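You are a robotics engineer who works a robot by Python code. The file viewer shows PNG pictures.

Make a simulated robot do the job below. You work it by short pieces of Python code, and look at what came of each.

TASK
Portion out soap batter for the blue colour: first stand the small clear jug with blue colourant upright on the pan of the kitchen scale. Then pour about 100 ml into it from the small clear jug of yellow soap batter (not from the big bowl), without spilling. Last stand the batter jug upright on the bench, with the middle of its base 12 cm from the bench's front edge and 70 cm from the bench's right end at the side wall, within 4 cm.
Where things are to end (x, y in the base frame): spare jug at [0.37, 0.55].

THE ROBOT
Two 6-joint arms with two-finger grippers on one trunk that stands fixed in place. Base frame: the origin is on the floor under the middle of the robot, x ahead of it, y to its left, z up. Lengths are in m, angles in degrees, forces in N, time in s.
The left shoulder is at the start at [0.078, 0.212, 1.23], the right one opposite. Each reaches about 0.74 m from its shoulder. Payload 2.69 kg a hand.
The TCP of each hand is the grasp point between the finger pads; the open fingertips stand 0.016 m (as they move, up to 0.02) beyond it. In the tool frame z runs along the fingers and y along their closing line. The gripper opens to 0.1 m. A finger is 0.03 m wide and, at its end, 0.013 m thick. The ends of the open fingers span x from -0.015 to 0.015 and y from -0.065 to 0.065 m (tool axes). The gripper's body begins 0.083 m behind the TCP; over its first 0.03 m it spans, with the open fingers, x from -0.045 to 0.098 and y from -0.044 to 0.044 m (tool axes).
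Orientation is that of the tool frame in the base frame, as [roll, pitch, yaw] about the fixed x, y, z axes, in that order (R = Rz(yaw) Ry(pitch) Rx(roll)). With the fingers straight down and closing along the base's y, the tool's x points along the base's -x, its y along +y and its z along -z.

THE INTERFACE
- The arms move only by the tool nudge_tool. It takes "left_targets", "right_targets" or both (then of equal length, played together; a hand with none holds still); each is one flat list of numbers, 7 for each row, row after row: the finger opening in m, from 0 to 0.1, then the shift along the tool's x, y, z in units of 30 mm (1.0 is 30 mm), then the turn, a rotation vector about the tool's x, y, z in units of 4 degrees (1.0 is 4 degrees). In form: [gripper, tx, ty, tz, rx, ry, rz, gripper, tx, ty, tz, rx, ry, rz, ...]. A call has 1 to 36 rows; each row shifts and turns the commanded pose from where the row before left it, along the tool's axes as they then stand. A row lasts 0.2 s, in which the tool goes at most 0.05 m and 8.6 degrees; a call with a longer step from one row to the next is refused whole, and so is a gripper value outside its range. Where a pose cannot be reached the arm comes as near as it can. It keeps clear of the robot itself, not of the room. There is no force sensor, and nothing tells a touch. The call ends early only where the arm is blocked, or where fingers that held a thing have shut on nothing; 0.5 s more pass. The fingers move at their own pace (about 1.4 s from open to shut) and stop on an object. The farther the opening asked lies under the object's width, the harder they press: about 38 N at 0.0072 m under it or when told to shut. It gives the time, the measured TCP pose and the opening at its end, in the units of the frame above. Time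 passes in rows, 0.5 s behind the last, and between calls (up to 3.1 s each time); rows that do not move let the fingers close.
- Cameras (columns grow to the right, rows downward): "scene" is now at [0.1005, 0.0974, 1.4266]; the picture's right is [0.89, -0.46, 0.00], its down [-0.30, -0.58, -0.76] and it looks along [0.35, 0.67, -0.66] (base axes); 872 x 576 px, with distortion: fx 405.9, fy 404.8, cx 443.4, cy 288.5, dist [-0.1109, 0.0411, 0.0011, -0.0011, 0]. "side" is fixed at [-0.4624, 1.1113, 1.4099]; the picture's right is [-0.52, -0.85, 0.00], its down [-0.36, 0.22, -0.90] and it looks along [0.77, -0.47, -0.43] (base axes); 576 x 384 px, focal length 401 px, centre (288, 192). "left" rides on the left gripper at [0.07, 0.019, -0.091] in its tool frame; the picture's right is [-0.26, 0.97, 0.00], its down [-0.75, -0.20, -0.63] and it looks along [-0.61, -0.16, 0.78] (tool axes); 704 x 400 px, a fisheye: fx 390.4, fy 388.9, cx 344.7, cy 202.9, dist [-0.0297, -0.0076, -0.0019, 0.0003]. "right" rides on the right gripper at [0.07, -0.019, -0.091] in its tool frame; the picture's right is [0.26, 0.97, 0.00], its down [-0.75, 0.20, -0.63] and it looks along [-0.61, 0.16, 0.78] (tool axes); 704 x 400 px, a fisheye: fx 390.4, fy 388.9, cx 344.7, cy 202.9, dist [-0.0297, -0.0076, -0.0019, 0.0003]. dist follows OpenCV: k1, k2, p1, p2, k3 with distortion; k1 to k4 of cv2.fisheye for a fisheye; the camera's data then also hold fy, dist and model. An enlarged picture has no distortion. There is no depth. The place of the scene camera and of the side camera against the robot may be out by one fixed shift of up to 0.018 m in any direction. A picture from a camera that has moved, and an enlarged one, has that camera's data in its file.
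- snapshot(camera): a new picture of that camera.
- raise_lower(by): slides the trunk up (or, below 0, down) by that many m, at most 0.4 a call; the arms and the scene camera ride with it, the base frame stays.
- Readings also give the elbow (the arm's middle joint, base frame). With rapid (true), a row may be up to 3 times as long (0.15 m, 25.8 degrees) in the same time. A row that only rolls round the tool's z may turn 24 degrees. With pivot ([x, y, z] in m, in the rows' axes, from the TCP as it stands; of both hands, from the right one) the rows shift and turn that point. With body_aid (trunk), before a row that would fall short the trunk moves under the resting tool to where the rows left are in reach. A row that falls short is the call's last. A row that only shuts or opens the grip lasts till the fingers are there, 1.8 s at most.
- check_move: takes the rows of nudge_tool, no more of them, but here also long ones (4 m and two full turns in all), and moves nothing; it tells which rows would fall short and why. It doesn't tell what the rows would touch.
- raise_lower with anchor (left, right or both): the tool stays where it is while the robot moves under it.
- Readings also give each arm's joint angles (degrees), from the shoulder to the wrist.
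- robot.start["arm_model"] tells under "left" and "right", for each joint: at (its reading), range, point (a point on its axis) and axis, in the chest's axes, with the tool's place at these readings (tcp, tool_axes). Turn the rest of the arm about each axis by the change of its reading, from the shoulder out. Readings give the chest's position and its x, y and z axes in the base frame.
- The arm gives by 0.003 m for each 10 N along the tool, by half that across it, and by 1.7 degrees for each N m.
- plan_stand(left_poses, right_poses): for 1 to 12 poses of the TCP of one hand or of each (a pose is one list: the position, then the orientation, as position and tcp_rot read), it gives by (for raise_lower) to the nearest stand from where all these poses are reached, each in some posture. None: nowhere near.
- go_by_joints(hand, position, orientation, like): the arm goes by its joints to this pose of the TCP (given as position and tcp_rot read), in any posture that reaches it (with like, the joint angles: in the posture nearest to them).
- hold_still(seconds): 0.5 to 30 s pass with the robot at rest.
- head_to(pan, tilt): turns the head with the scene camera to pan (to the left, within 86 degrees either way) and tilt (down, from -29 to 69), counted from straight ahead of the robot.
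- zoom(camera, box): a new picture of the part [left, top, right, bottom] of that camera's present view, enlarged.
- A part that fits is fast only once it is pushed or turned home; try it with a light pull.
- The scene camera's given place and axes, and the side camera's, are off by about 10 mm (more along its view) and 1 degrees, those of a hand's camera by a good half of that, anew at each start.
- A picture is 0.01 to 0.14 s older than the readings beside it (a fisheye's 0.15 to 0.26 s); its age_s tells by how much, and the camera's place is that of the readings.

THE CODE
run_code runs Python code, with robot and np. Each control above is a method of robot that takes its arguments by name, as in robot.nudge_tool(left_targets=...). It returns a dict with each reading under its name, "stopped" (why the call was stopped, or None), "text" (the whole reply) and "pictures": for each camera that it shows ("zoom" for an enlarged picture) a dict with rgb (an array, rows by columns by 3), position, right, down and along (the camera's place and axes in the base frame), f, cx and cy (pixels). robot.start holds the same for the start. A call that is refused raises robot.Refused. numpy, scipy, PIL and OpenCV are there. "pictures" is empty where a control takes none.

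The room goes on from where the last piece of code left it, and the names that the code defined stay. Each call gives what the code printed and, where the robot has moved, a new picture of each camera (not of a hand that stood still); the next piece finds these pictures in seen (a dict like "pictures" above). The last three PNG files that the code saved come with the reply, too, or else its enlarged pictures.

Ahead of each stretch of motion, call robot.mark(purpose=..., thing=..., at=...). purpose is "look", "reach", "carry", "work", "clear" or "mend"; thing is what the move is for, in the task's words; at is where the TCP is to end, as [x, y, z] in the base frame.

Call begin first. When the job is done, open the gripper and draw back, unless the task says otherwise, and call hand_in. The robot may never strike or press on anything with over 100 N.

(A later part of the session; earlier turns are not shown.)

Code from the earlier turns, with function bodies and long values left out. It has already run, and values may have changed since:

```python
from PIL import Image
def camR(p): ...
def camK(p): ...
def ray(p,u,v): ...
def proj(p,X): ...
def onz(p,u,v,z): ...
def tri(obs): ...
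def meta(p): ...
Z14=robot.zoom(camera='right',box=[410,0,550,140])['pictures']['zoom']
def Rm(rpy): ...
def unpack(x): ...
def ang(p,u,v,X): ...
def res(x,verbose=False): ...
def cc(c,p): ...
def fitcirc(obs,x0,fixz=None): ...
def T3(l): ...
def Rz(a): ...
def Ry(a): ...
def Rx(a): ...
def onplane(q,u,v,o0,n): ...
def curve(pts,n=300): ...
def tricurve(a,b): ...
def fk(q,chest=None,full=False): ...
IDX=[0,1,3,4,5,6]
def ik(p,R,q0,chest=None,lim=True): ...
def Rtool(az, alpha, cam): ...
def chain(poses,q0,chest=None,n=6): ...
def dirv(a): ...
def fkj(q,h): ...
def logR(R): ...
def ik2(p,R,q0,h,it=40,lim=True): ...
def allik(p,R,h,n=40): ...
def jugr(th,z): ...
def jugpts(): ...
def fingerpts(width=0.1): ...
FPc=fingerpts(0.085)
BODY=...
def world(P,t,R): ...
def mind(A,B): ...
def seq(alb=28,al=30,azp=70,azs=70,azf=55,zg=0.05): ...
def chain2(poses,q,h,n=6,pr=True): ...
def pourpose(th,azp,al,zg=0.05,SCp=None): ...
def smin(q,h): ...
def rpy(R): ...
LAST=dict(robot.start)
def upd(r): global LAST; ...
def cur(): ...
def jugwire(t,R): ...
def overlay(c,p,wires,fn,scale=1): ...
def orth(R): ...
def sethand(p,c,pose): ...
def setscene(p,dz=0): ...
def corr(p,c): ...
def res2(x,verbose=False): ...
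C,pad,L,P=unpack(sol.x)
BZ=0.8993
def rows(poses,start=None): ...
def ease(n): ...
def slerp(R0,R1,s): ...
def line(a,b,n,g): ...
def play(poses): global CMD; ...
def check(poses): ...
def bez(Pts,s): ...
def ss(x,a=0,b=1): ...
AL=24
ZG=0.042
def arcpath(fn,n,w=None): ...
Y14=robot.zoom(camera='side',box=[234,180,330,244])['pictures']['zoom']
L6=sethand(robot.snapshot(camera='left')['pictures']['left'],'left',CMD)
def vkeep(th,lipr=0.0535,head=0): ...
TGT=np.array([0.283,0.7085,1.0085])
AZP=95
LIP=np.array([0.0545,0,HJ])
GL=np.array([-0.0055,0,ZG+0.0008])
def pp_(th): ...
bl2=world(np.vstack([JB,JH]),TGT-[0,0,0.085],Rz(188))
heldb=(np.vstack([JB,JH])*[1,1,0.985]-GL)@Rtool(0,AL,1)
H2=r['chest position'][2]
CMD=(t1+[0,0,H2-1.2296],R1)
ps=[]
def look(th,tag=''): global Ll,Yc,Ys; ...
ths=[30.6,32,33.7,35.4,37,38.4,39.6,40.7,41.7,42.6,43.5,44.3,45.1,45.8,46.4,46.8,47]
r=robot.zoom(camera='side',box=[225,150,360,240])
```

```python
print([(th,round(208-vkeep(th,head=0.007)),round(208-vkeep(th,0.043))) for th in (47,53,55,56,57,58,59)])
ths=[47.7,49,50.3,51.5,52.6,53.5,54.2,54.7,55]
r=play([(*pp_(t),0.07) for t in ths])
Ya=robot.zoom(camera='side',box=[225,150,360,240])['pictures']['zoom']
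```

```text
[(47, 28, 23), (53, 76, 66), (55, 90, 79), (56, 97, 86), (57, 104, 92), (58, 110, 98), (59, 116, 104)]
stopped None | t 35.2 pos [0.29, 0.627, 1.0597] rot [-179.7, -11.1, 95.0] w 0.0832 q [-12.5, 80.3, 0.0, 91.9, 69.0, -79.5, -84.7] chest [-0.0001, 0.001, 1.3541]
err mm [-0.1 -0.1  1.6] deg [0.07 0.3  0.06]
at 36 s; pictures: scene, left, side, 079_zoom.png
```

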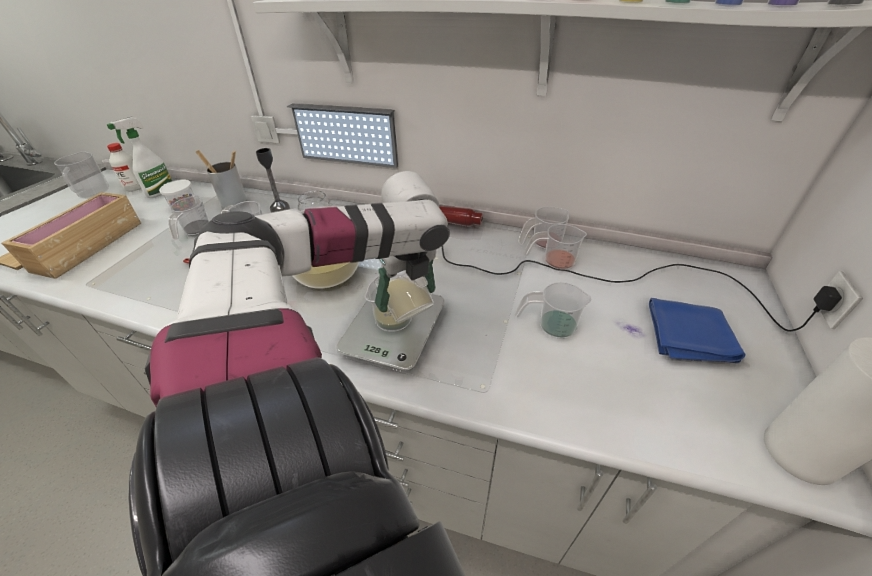

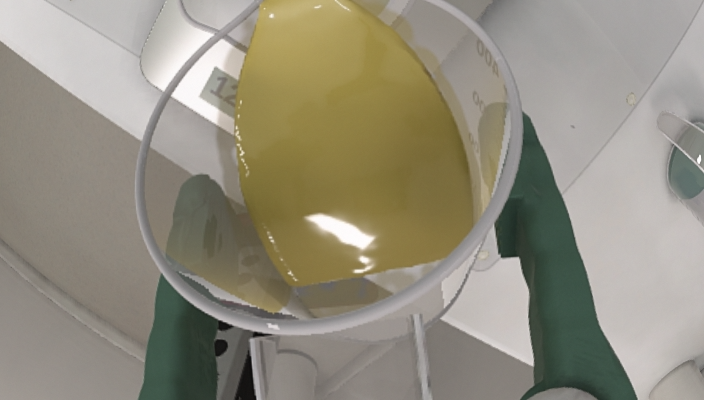

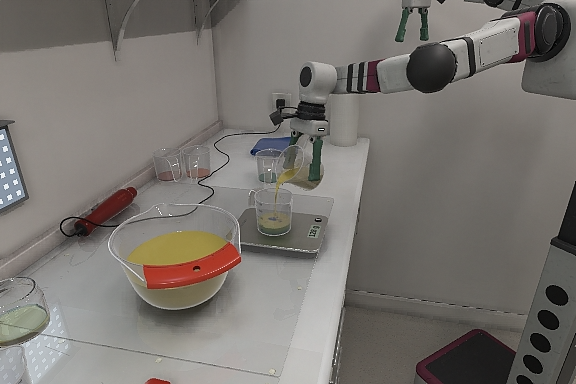

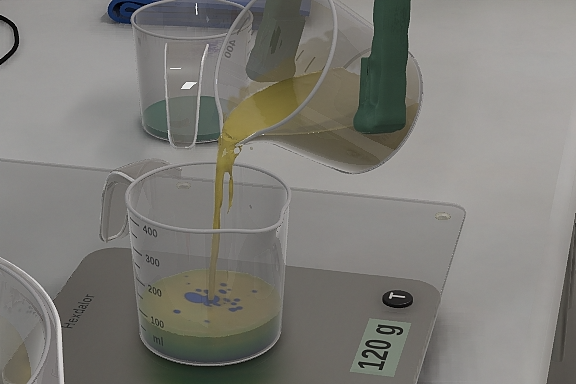

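```python
Yb=robot.zoom(camera='side',box=[234,180,330,244])['pictures']['zoom']
Image.fromarray(np.asarray(Yb['rgb']).astype(np.uint8)).resize((1152,768),Image.LANCZOS).save('o1.png')
Image.fromarray(np.asarray(Y14['rgb']).astype(np.uint8)).resize((1152,768),Image.LANCZOS).save('o2.png')
```

```text
at 39 s; pictures: o1.png, o2.png
```

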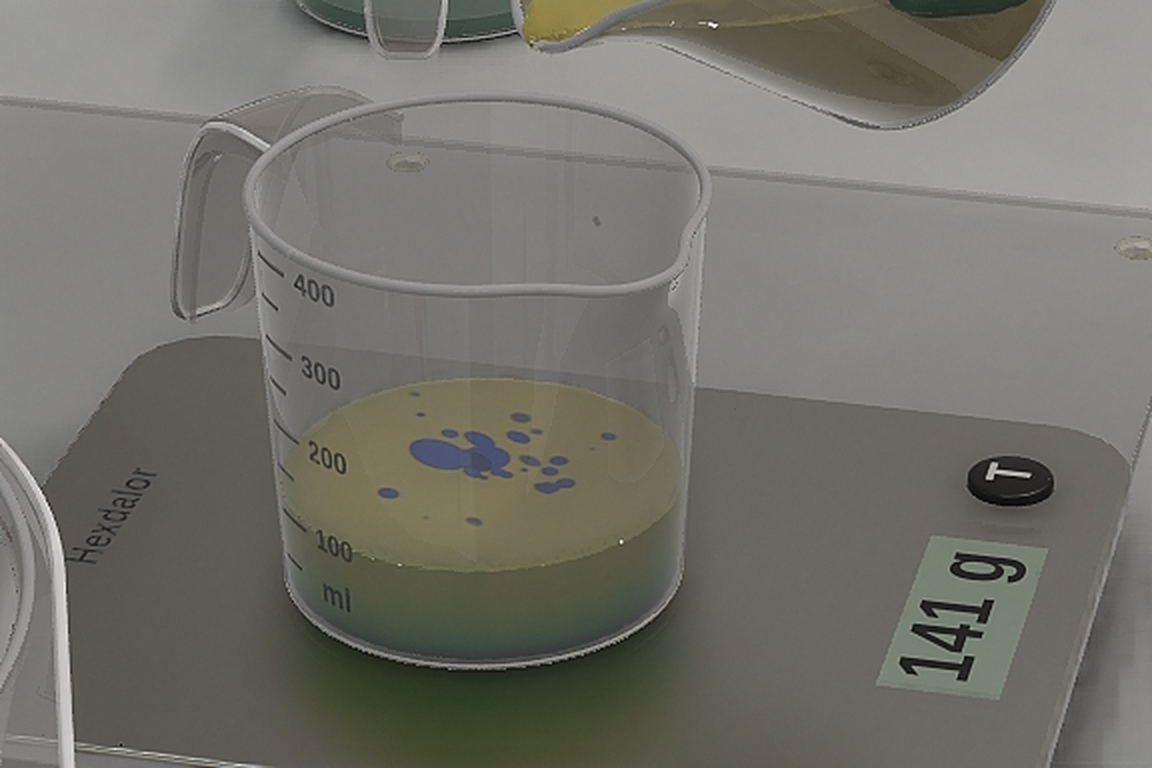

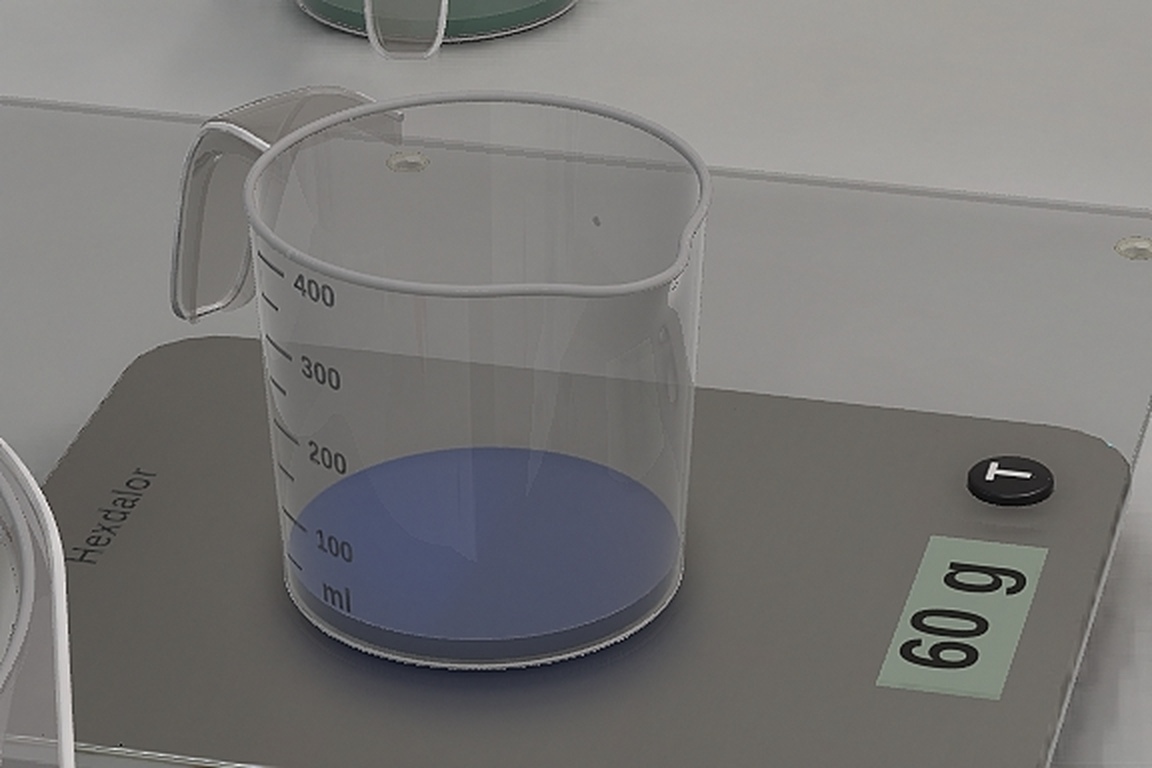

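```python
r=play([(*pp_(t),0.07) for t in (55.6,56.6,57.4,57.9,58.1)])
Ya=robot.zoom(camera='side',box=[225,150,360,240])['pictures']['zoom']
```

```text
stopped None | t 39.9 pos [0.2894, 0.6293, 1.0617] rot [-179.8, -7.8, 95.1] w 0.0832 q [-11.2, 81.0, 0.0, 88.4, 73.6, -79.3, -88.4] chest [-0.0002, 0.0009, 1.3541]
err mm [-0.6  0.8  1.8] deg [-0.12  0.19  0.13]
at 41 s; pictures: scene, left, side, 083_zoom.png
```

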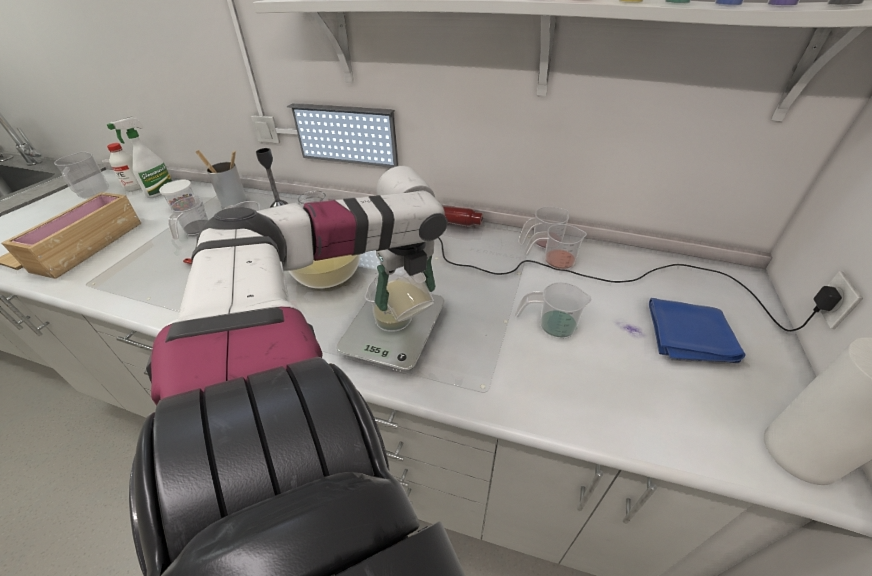

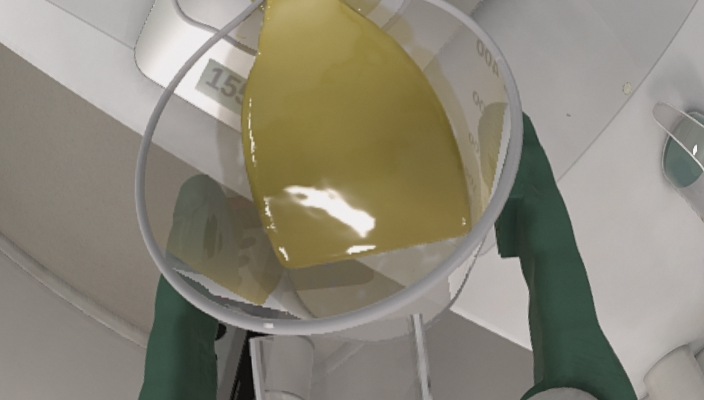

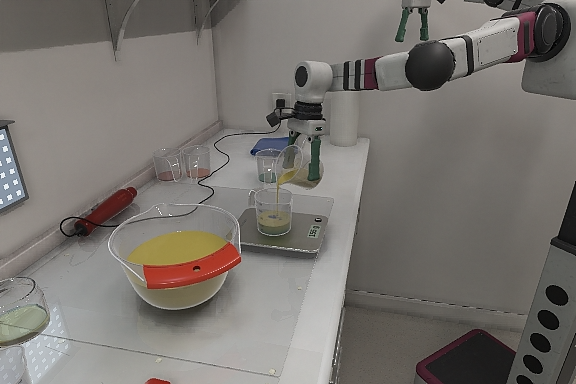

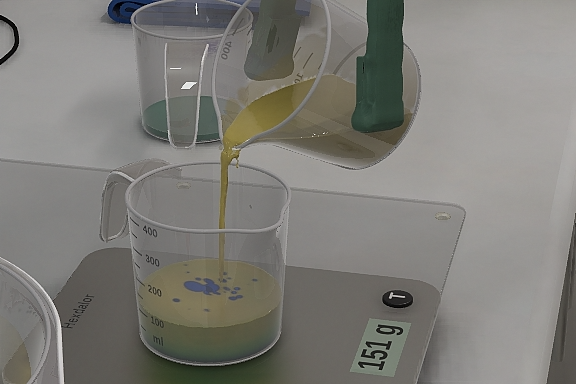

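```python
Yb=robot.zoom(camera='side',box=[225,160,351,244])['pictures']['zoom']
for uv in [(0,478),(350,293),(700,111)]:
    X=onz(cc('right',Z14),*uv,BZ-0.015);print('front edge v',(X[0]+X[1])/2**.5)
print('wall u',(P['back'][0]-P['back'][1])/2**.5,'target u,v',(0.37-0.55)/2**.5,(0.37+0.55)/2**.5)
FIN=np.array([0.37,0.55,0.9043]);AZF=82
Rf=Rtool(AZF,AL,1);tf=FIN+Rz(AZF)@np.array([-0.0055,0,ZG]);tfh=tf+[0,0,0.01]
n=22;ps=[]
p0=CMD[0]
cp=[p0,p0+[0,-0.012,-0.006],p0+[0.005,-0.05,-0.005],tfh+[-0.005,0.003,0.07],tfh]
for i in range(n):
    u=(i+1)/n
    ps.append((bez(cp,ss(u,0.0,1)),Rtool(AZP+(AZF-AZP)*ss(u,0.3,0.9),AL+58.1*(1-ss(u,0,0.72)),1),0.07))
q=np.array(LAST['left_joint angles'])
for p,R,g in ps:
    hp=world(np.vstack([heldb,FPc,BODY]),p,R);q,e=ik2(p,R,q,H2);Rj=R@Rtool(0,AL,1).T;lip=p+Rj@(LIP-GL)
    uu=(hp[:,0]-hp[:,1])/2**.5;ov=hp[uu<-0.205]
    print(p.round(3),'tilt %.0f clear %.3f lip off %.3f over scale %.3f'%(np.degrees(np.arccos(min(1,Rj[2,2]))),mind(bl2,hp),np.linalg.norm((lip-TGT)[:2]),ov[:,2].min()-0.925 if len(ov) else 9),q[IDX].round())
check(ps)
```

```text
front edge v 0.5126032308850202
front edge v 0.512733466495668
front edge v 0.5135316389555244
wall u 0.568952320509629 target u,v -0.12727922061357858 0.6505382386916237
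[0.29  0.628 1.06 ] tilt 57 clear 0.013 lip off 0.014 over scale 0.073 [-12.  81.  89.  72. -79. -88.]
[0.29  0.627 1.059] tilt 56 clear 0.013 lip off 0.014 over scale 0.073 [-12.  80.  91.  70. -79. -86.]
[0.29  0.626 1.059] tilt 53 clear 0.013 lip off 0.014 over scale 0.072 [-13.  80.  94.  66. -79. -82.]
[0.29  0.623 1.058] tilt 49 clear 0.014 lip off 0.015 over scale 0.071 [-14.  78.  97.  60. -81. -79.]
[0.291 0.62  1.057] tilt 44 clear 0.016 lip off 0.018 over scale 0.070 [-14.  75. 100.  52. -84. -76.]
[0.292 0.615 1.056] tilt 39 clear 0.018 lip off 0.021 over scale 0.069 [-13.  70. 103.  43. -89. -74.]
[0.294 0.61  1.055] tilt 34 clear 0.022 lip off 0.027 over scale 0.069 [-11.  64. 105.  32. -95. -75.]
[0.298 0.604 1.053] tilt 29 clear 0.026 lip off 0.034 over scale 0.068 [ -8.  57. 105.  20. -99. -79.]
[0.302 0.596 1.05 ] tilt 23 clear 0.030 lip off 0.044 over scale 0.068 [  -6.   49.  104.    7. -101.  -83.]
[0.308 0.589 1.046] tilt 18 clear 0.036 lip off 0.055 over scale 0.067 [  -4.   43.  102.   -5. -100.  -87.]
[0.315 0.581 1.042] tilt 13 clear 0.043 lip off 0.067 over scale 0.065 [ -3.  37.  99. -16. -98. -90.]
[0.324 0.574 1.036] tilt 9 clear 0.050 lip off 0.080 over scale 0.061 [ -2.  32.  95. -25. -94. -91.]
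[0.332 0.567 1.028] tilt 5 clear 0.057 lip off 0.093 over scale 0.057 [ -1.  28.  92. -33. -90. -91.]
[0.341 0.561 1.02 ] tilt 2 clear 0.065 lip off 0.105 over scale 0.077 [ -0.  25.  88. -39. -85. -89.]
[0.349 0.556 1.01 ] tilt 0 clear 0.072 lip off 0.116 over scale 9.000 [  0.  23.  84. -43. -82. -88.]
[0.356 0.552 0.999] tilt 0 clear 0.078 lip off 0.125 over scale 9.000 [  1.  22.  81. -45. -79. -86.]
[0.361 0.549 0.989] tilt 0 clear 0.083 lip off 0.131 over scale 9.000 [  1.  21.  78. -46. -77. -85.]
[0.365 0.547 0.979] tilt 0 clear 0.085 lip off 0.136 over scale 9.000 [  2.  20.  75. -47. -74. -84.]
[0.367 0.546 0.97 ] tilt 0 clear 0.086 lip off 0.139 over scale 9.000 [  2.  20.  73. -49. -73. -82.]
[0.369 0.545 0.963] tilt 0 clear 0.088 lip off 0.140 over scale 9.000 [  3.  19.  71. -49. -71. -81.]
[0.369 0.545 0.958] tilt 0 clear 0.089 lip off 0.141 over scale 9.000 [  3.  19.  69. -50. -71. -80.]
[0.369 0.545 0.956] tilt 0 clear 0.089 lip off 0.141 over scale 9.000 [  3.  19.  69. -50. -70. -79.]
every row is in reach
at 45 s; pictures: scene, side, 085_zoom.png
```

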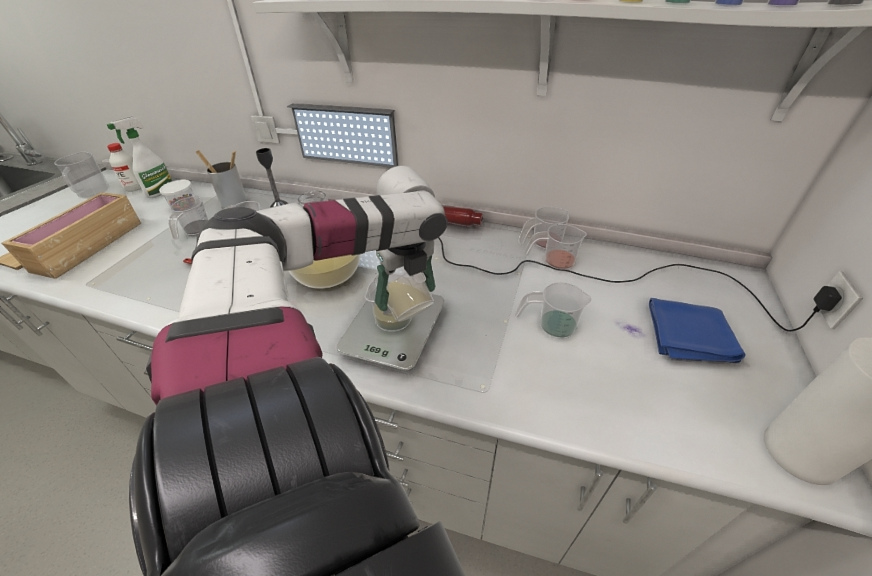

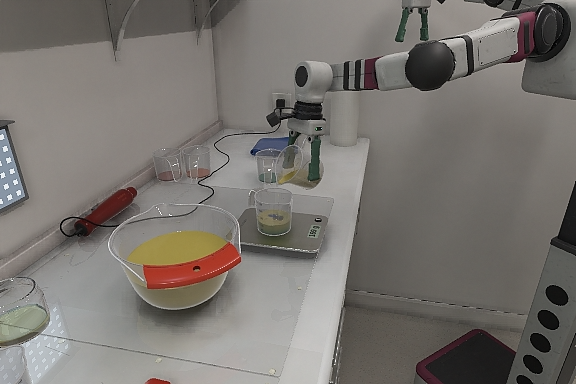

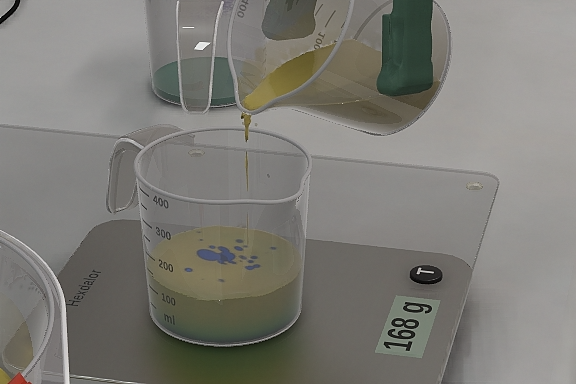

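```python
FIN=np.array([0.368,0.548,0.9043]);tf=FIN+Rz(AZF)@np.array([-0.0055,0,ZG]);tfh=tf+[0,0,0.01]
cp=[p0,p0+[0,-0.012,-0.006],p0+[0.005,-0.05,-0.005],tfh+[-0.005,0.003,0.07],tfh];ps=[]
for i in range(n):
    u=(i+1)/n
    ps.append((bez(cp,ss(u,0.0,1)),Rtool(AZP+(AZF-AZP)*ss(u,0.3,0.9),AL+58.1*(1-ss(u,0,0.72)),1),0.07))
robot.mark(purpose='carry',thing='small clear jug of yellow soap batter',at=tf.round(4).tolist())
r=play(ps)
Ys=robot.zoom(camera='side',box=[240,160,366,244])['pictures']['zoom']
overlay('side',Ys,jugwire(FIN+[0,0,0.01],Rz(AZF)),'o1.png',2)
Ll=sethand(robot.snapshot(camera='left')['pictures']['left'],'left',CMD);Ll['grp']=1
a=np.asarray(L6['rgb']).astype(float);b=np.asarray(Ll['rgb']).astype(float)
Image.fromarray(((a+b)/2).astype(np.uint8)).resize((1056,600)).save('o2.png')
```

```text
stopped None | t 50.0 pos [0.365, 0.5425, 0.9572] rot [179.5, -66.0, 82.5] w 0.0831 q [2.4, 18.6, 0.0, 70.2, -50.3, -71.1, -79.6] chest [-0.0002, 0.0007, 1.3541]
err mm [-2.2 -0.1  0.9] deg [-0.03 -0.2   0.04]
at 50 s; pictures: scene, left, side, o1.png, o2.png
```

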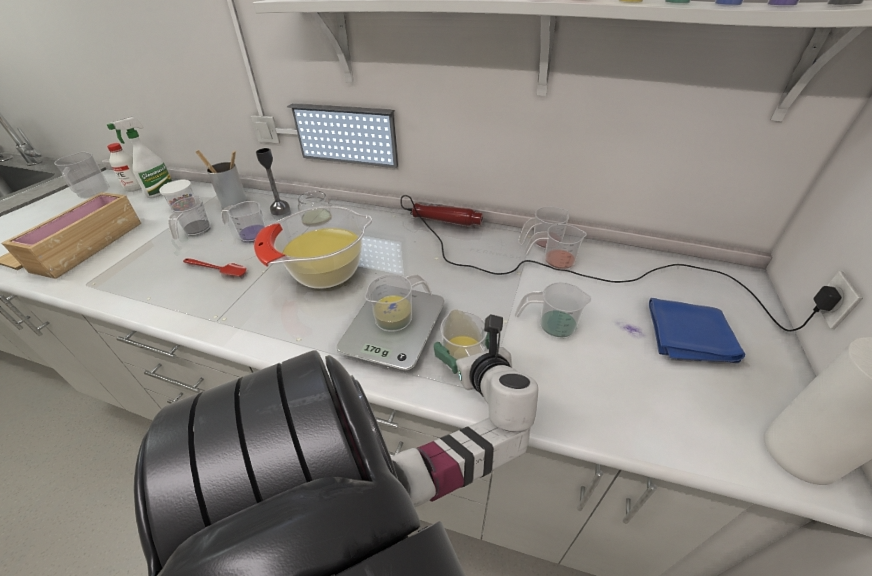

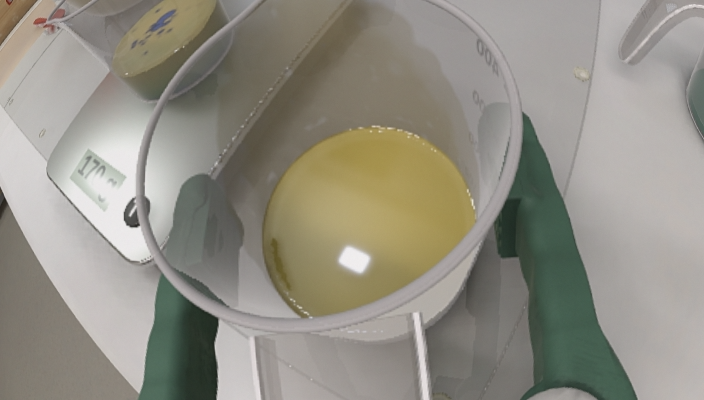

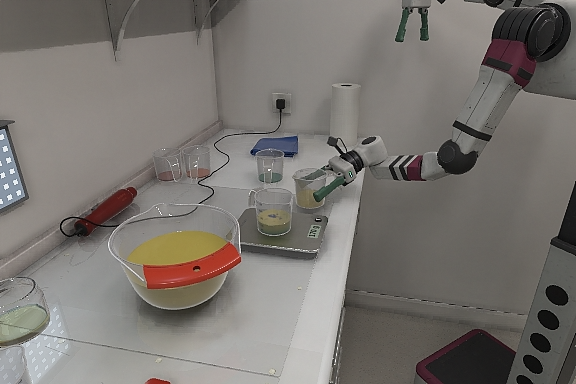

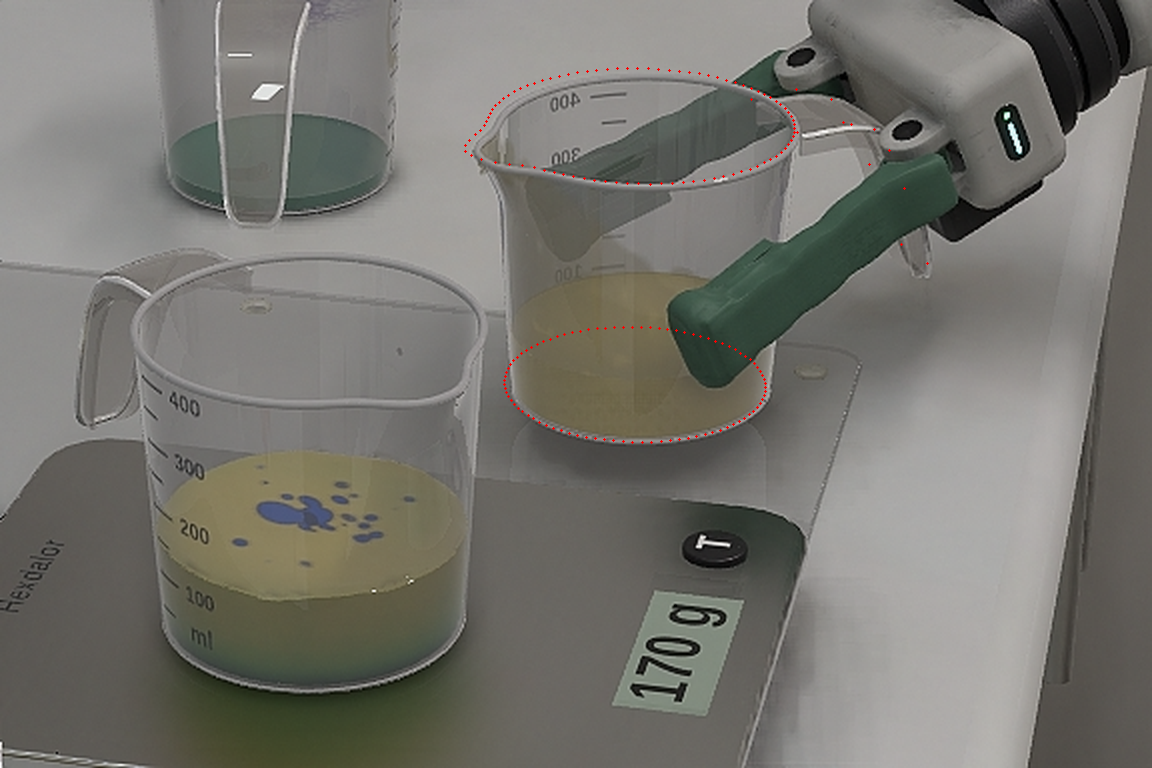

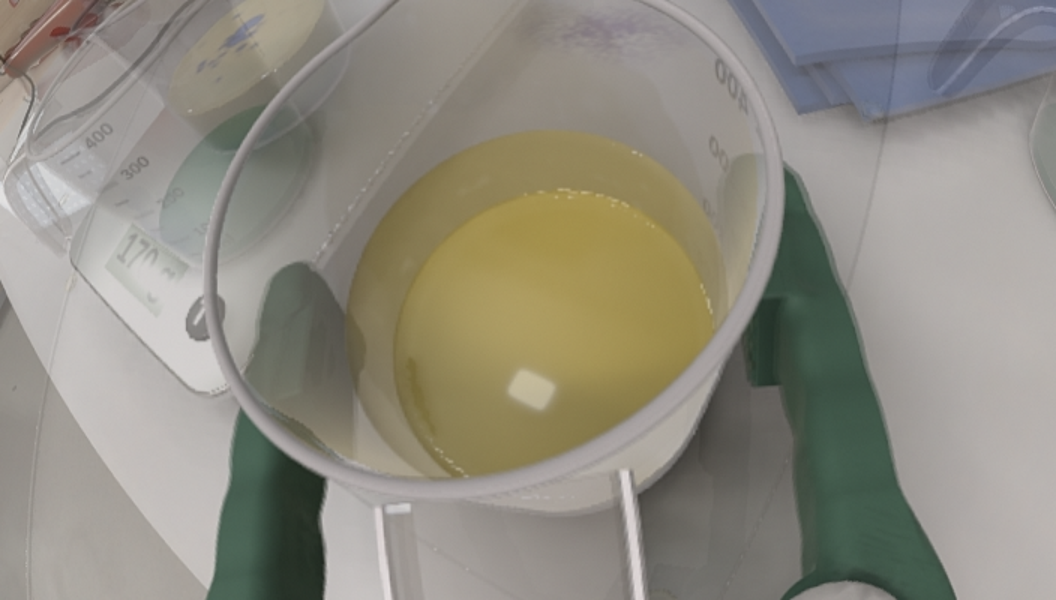

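```python
tf2=tf+[0.001,0,-0.0005]
back=tf2-0.11*Rf[:,2]+[0,0,0.06]
cpb=[tf2,tf2-0.06*Rf[:,2],tf2-0.10*Rf[:,2]+[0,0,0.01],back]
pb=[(bez(cpb,s),Rf,0.1) for s in ease(10)]
ps=line(CMD,(tf2,Rf),5,0.07)+[(tf2,Rf,0.07),(tf2,Rf,0.1)]
check(ps+pb)
r=play(ps)
Ys=robot.zoom(camera='side',box=[270,155,366,219])['pictures']['zoom']
```

```text
every row is in reach
stopped None | t 51.8 pos [0.3668, 0.5412, 0.9473] rot [-179.6, -65.8, 81.7] w 0.0996 q [3.1, 18.3, 0.0, 66.9, -51.0, -69.6, -78.0] chest [-0.0007, 0.0, 1.3536]
err mm [-1.4 -1.4  1.5] deg [-0.17  0.19  0.07]
at 52 s; pictures: scene, left, side, 094_zoom.png
```

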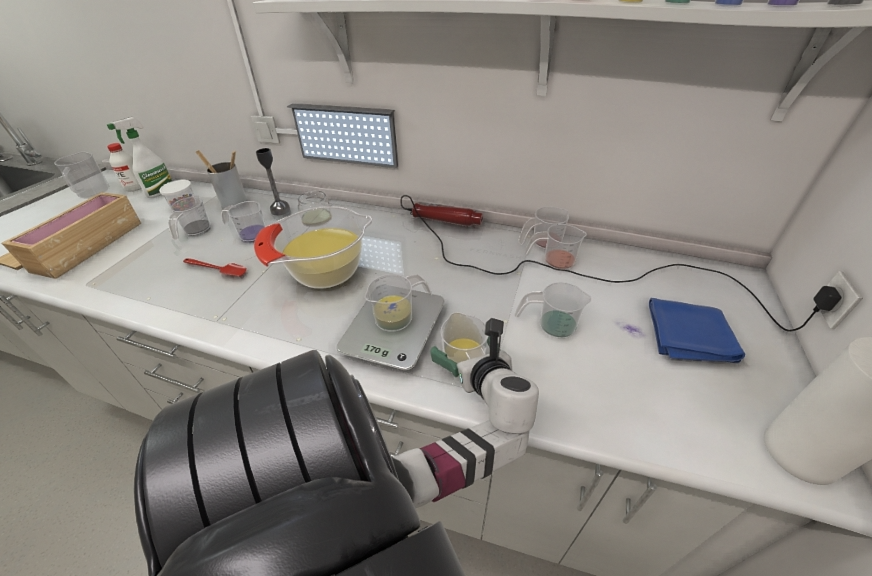

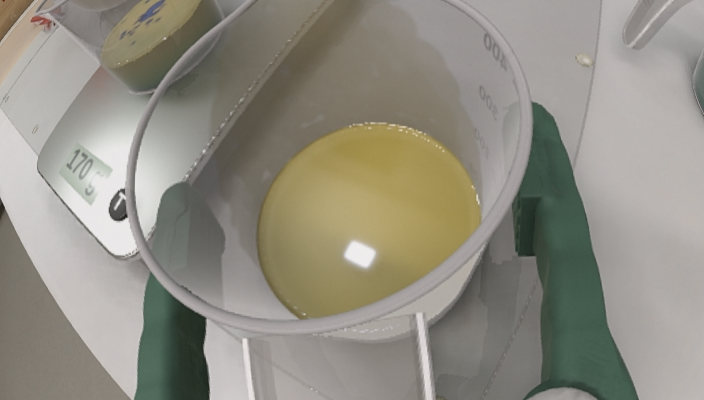

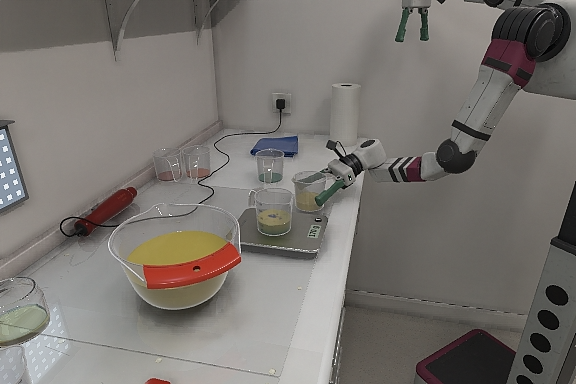

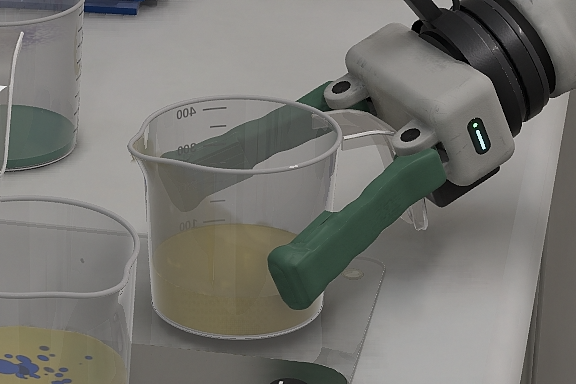

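```python
robot.mark(purpose='clear',thing='small clear jug of yellow soap batter',at=back.round(4).tolist())
r=play(pb)
Ys=robot.zoom(camera='side',box=[228,165,363,255])['pictures']['zoom']
Yc=setscene(robot.zoom(camera='scene',box=[325,265,535,405])['pictures']['zoom'],H2-1.2296)
Yb=robot.zoom(camera='side',box=[234,180,330,244])['pictures']['zoom']
w=jugwire(np.array([0.37,0.55,0.9043]),Rz(AZF))[:1]
overlay('side',Ys,w,'o1.png',2);overlay('scene',Yc,w,'o2.png',1.3)
Image.fromarray(np.asarray(Yb['rgb']).astype(np.uint8)).resize((1152,768),Image.LANCZOS).save('o3.png')
```

```text
stopped None | t 54.3 pos [0.3518, 0.4426, 1.0521] rot [-179.6, -65.7, 81.7] w 0.0996 q [0.6, 4.6, 0.0, 100.6, -60.2, -88.5, -103.2] chest [-0.0007, 0.0, 1.3536]
err mm [-2.4 -0.4  1.6] deg [-0.27  0.2   0.06]
at 54 s; pictures: scene, left, side, o1.png, o2.png, o3.png
```

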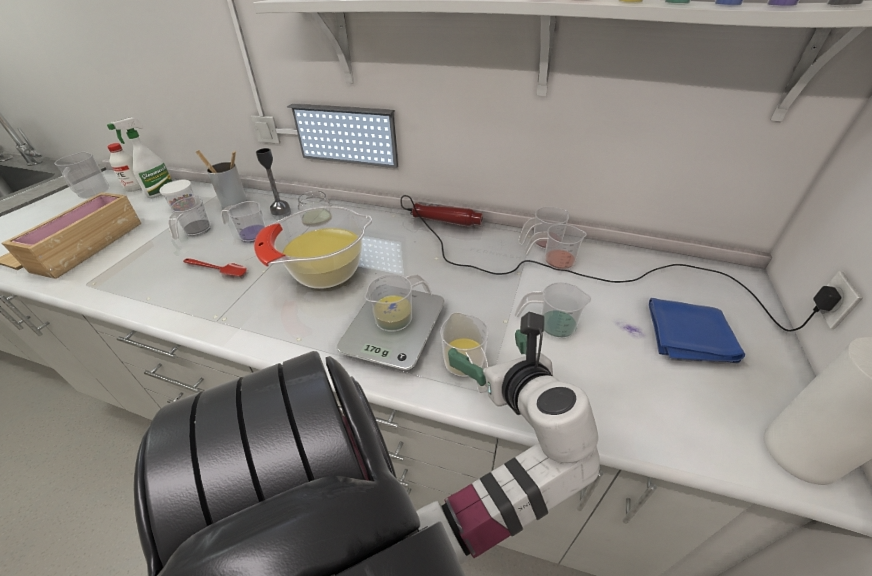

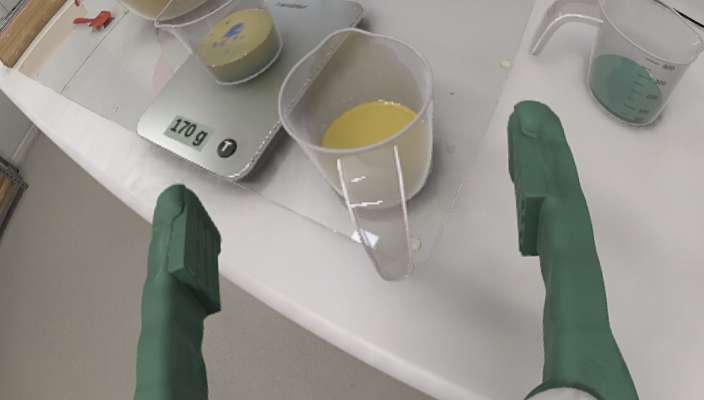

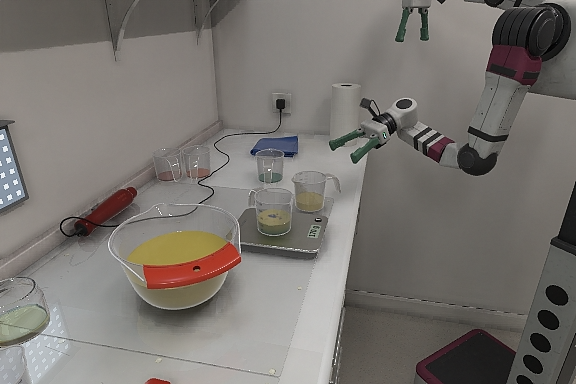

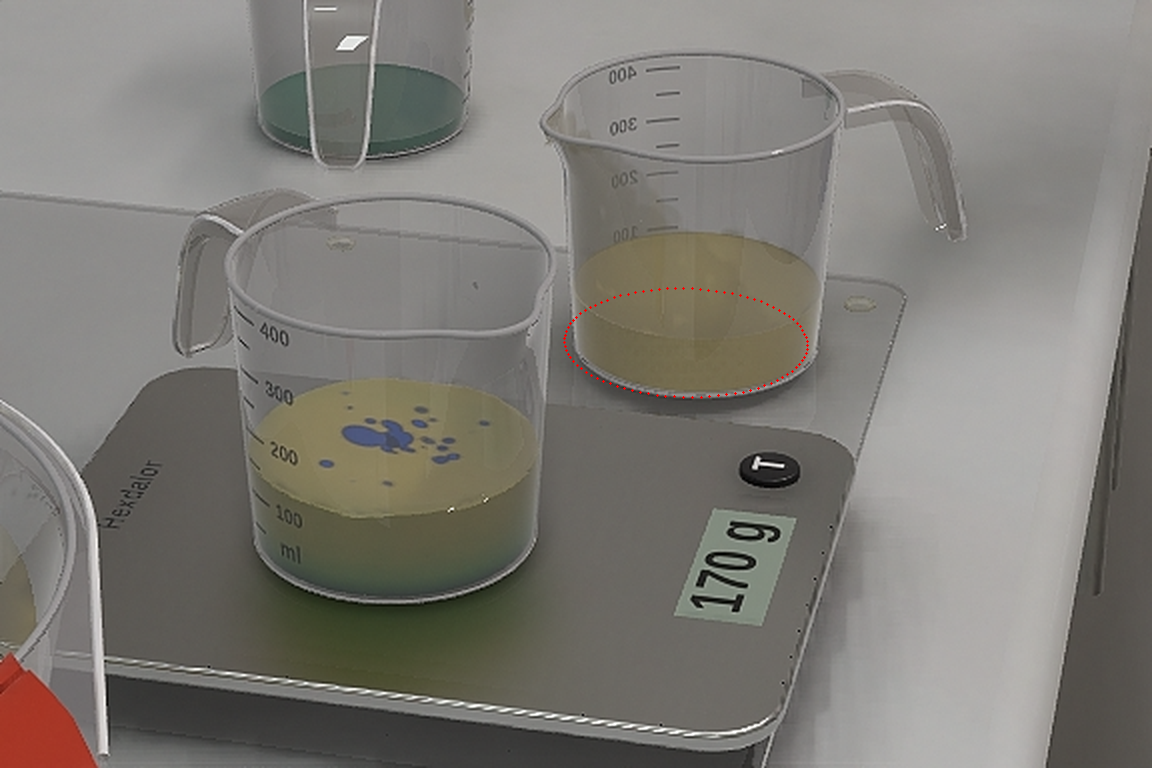

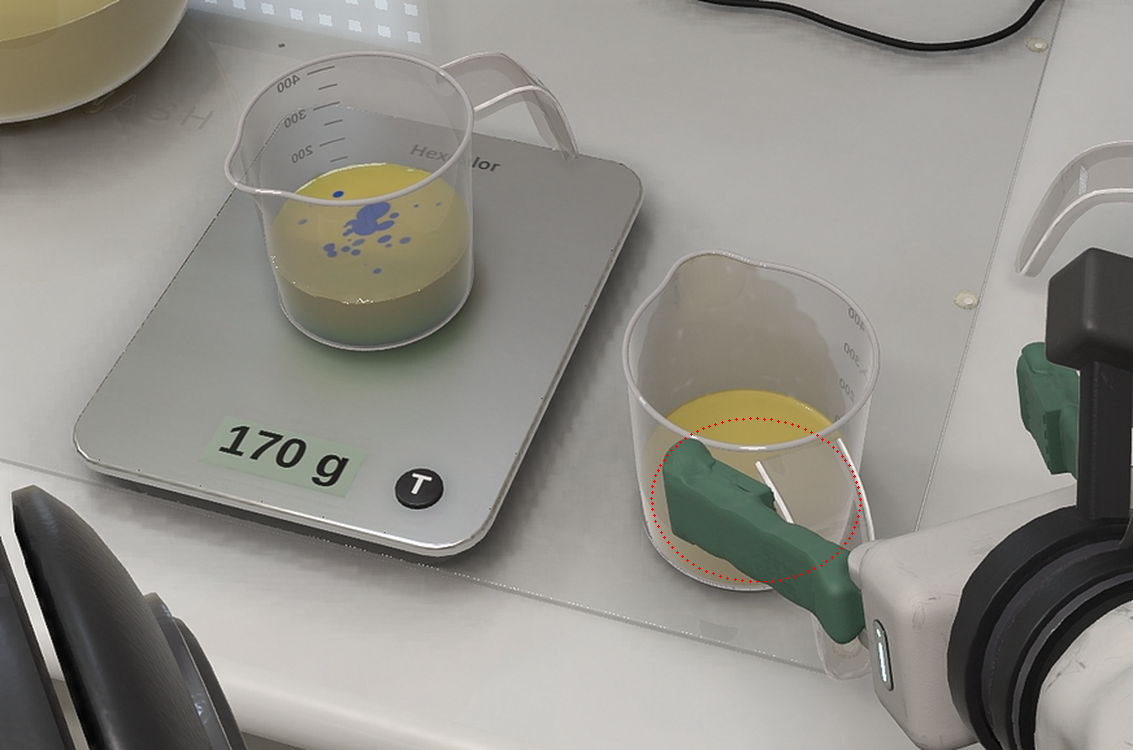

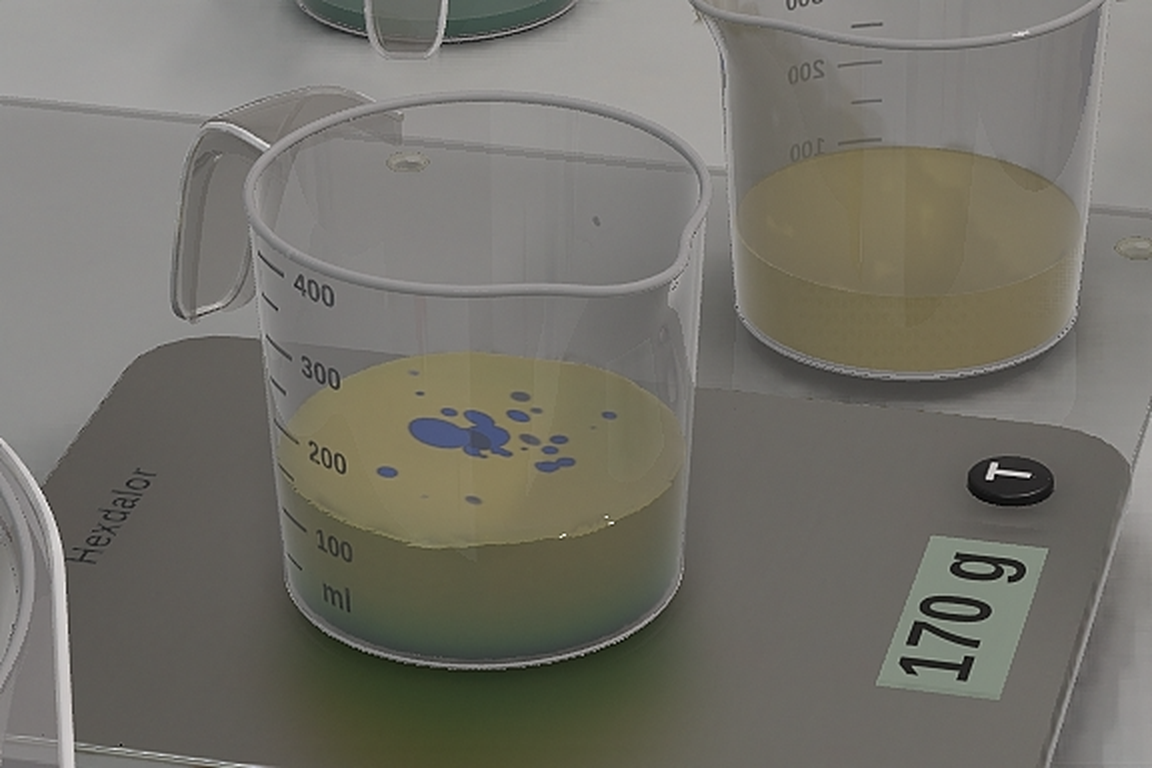

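Request:
hand_in()

```text
Handed in.
```

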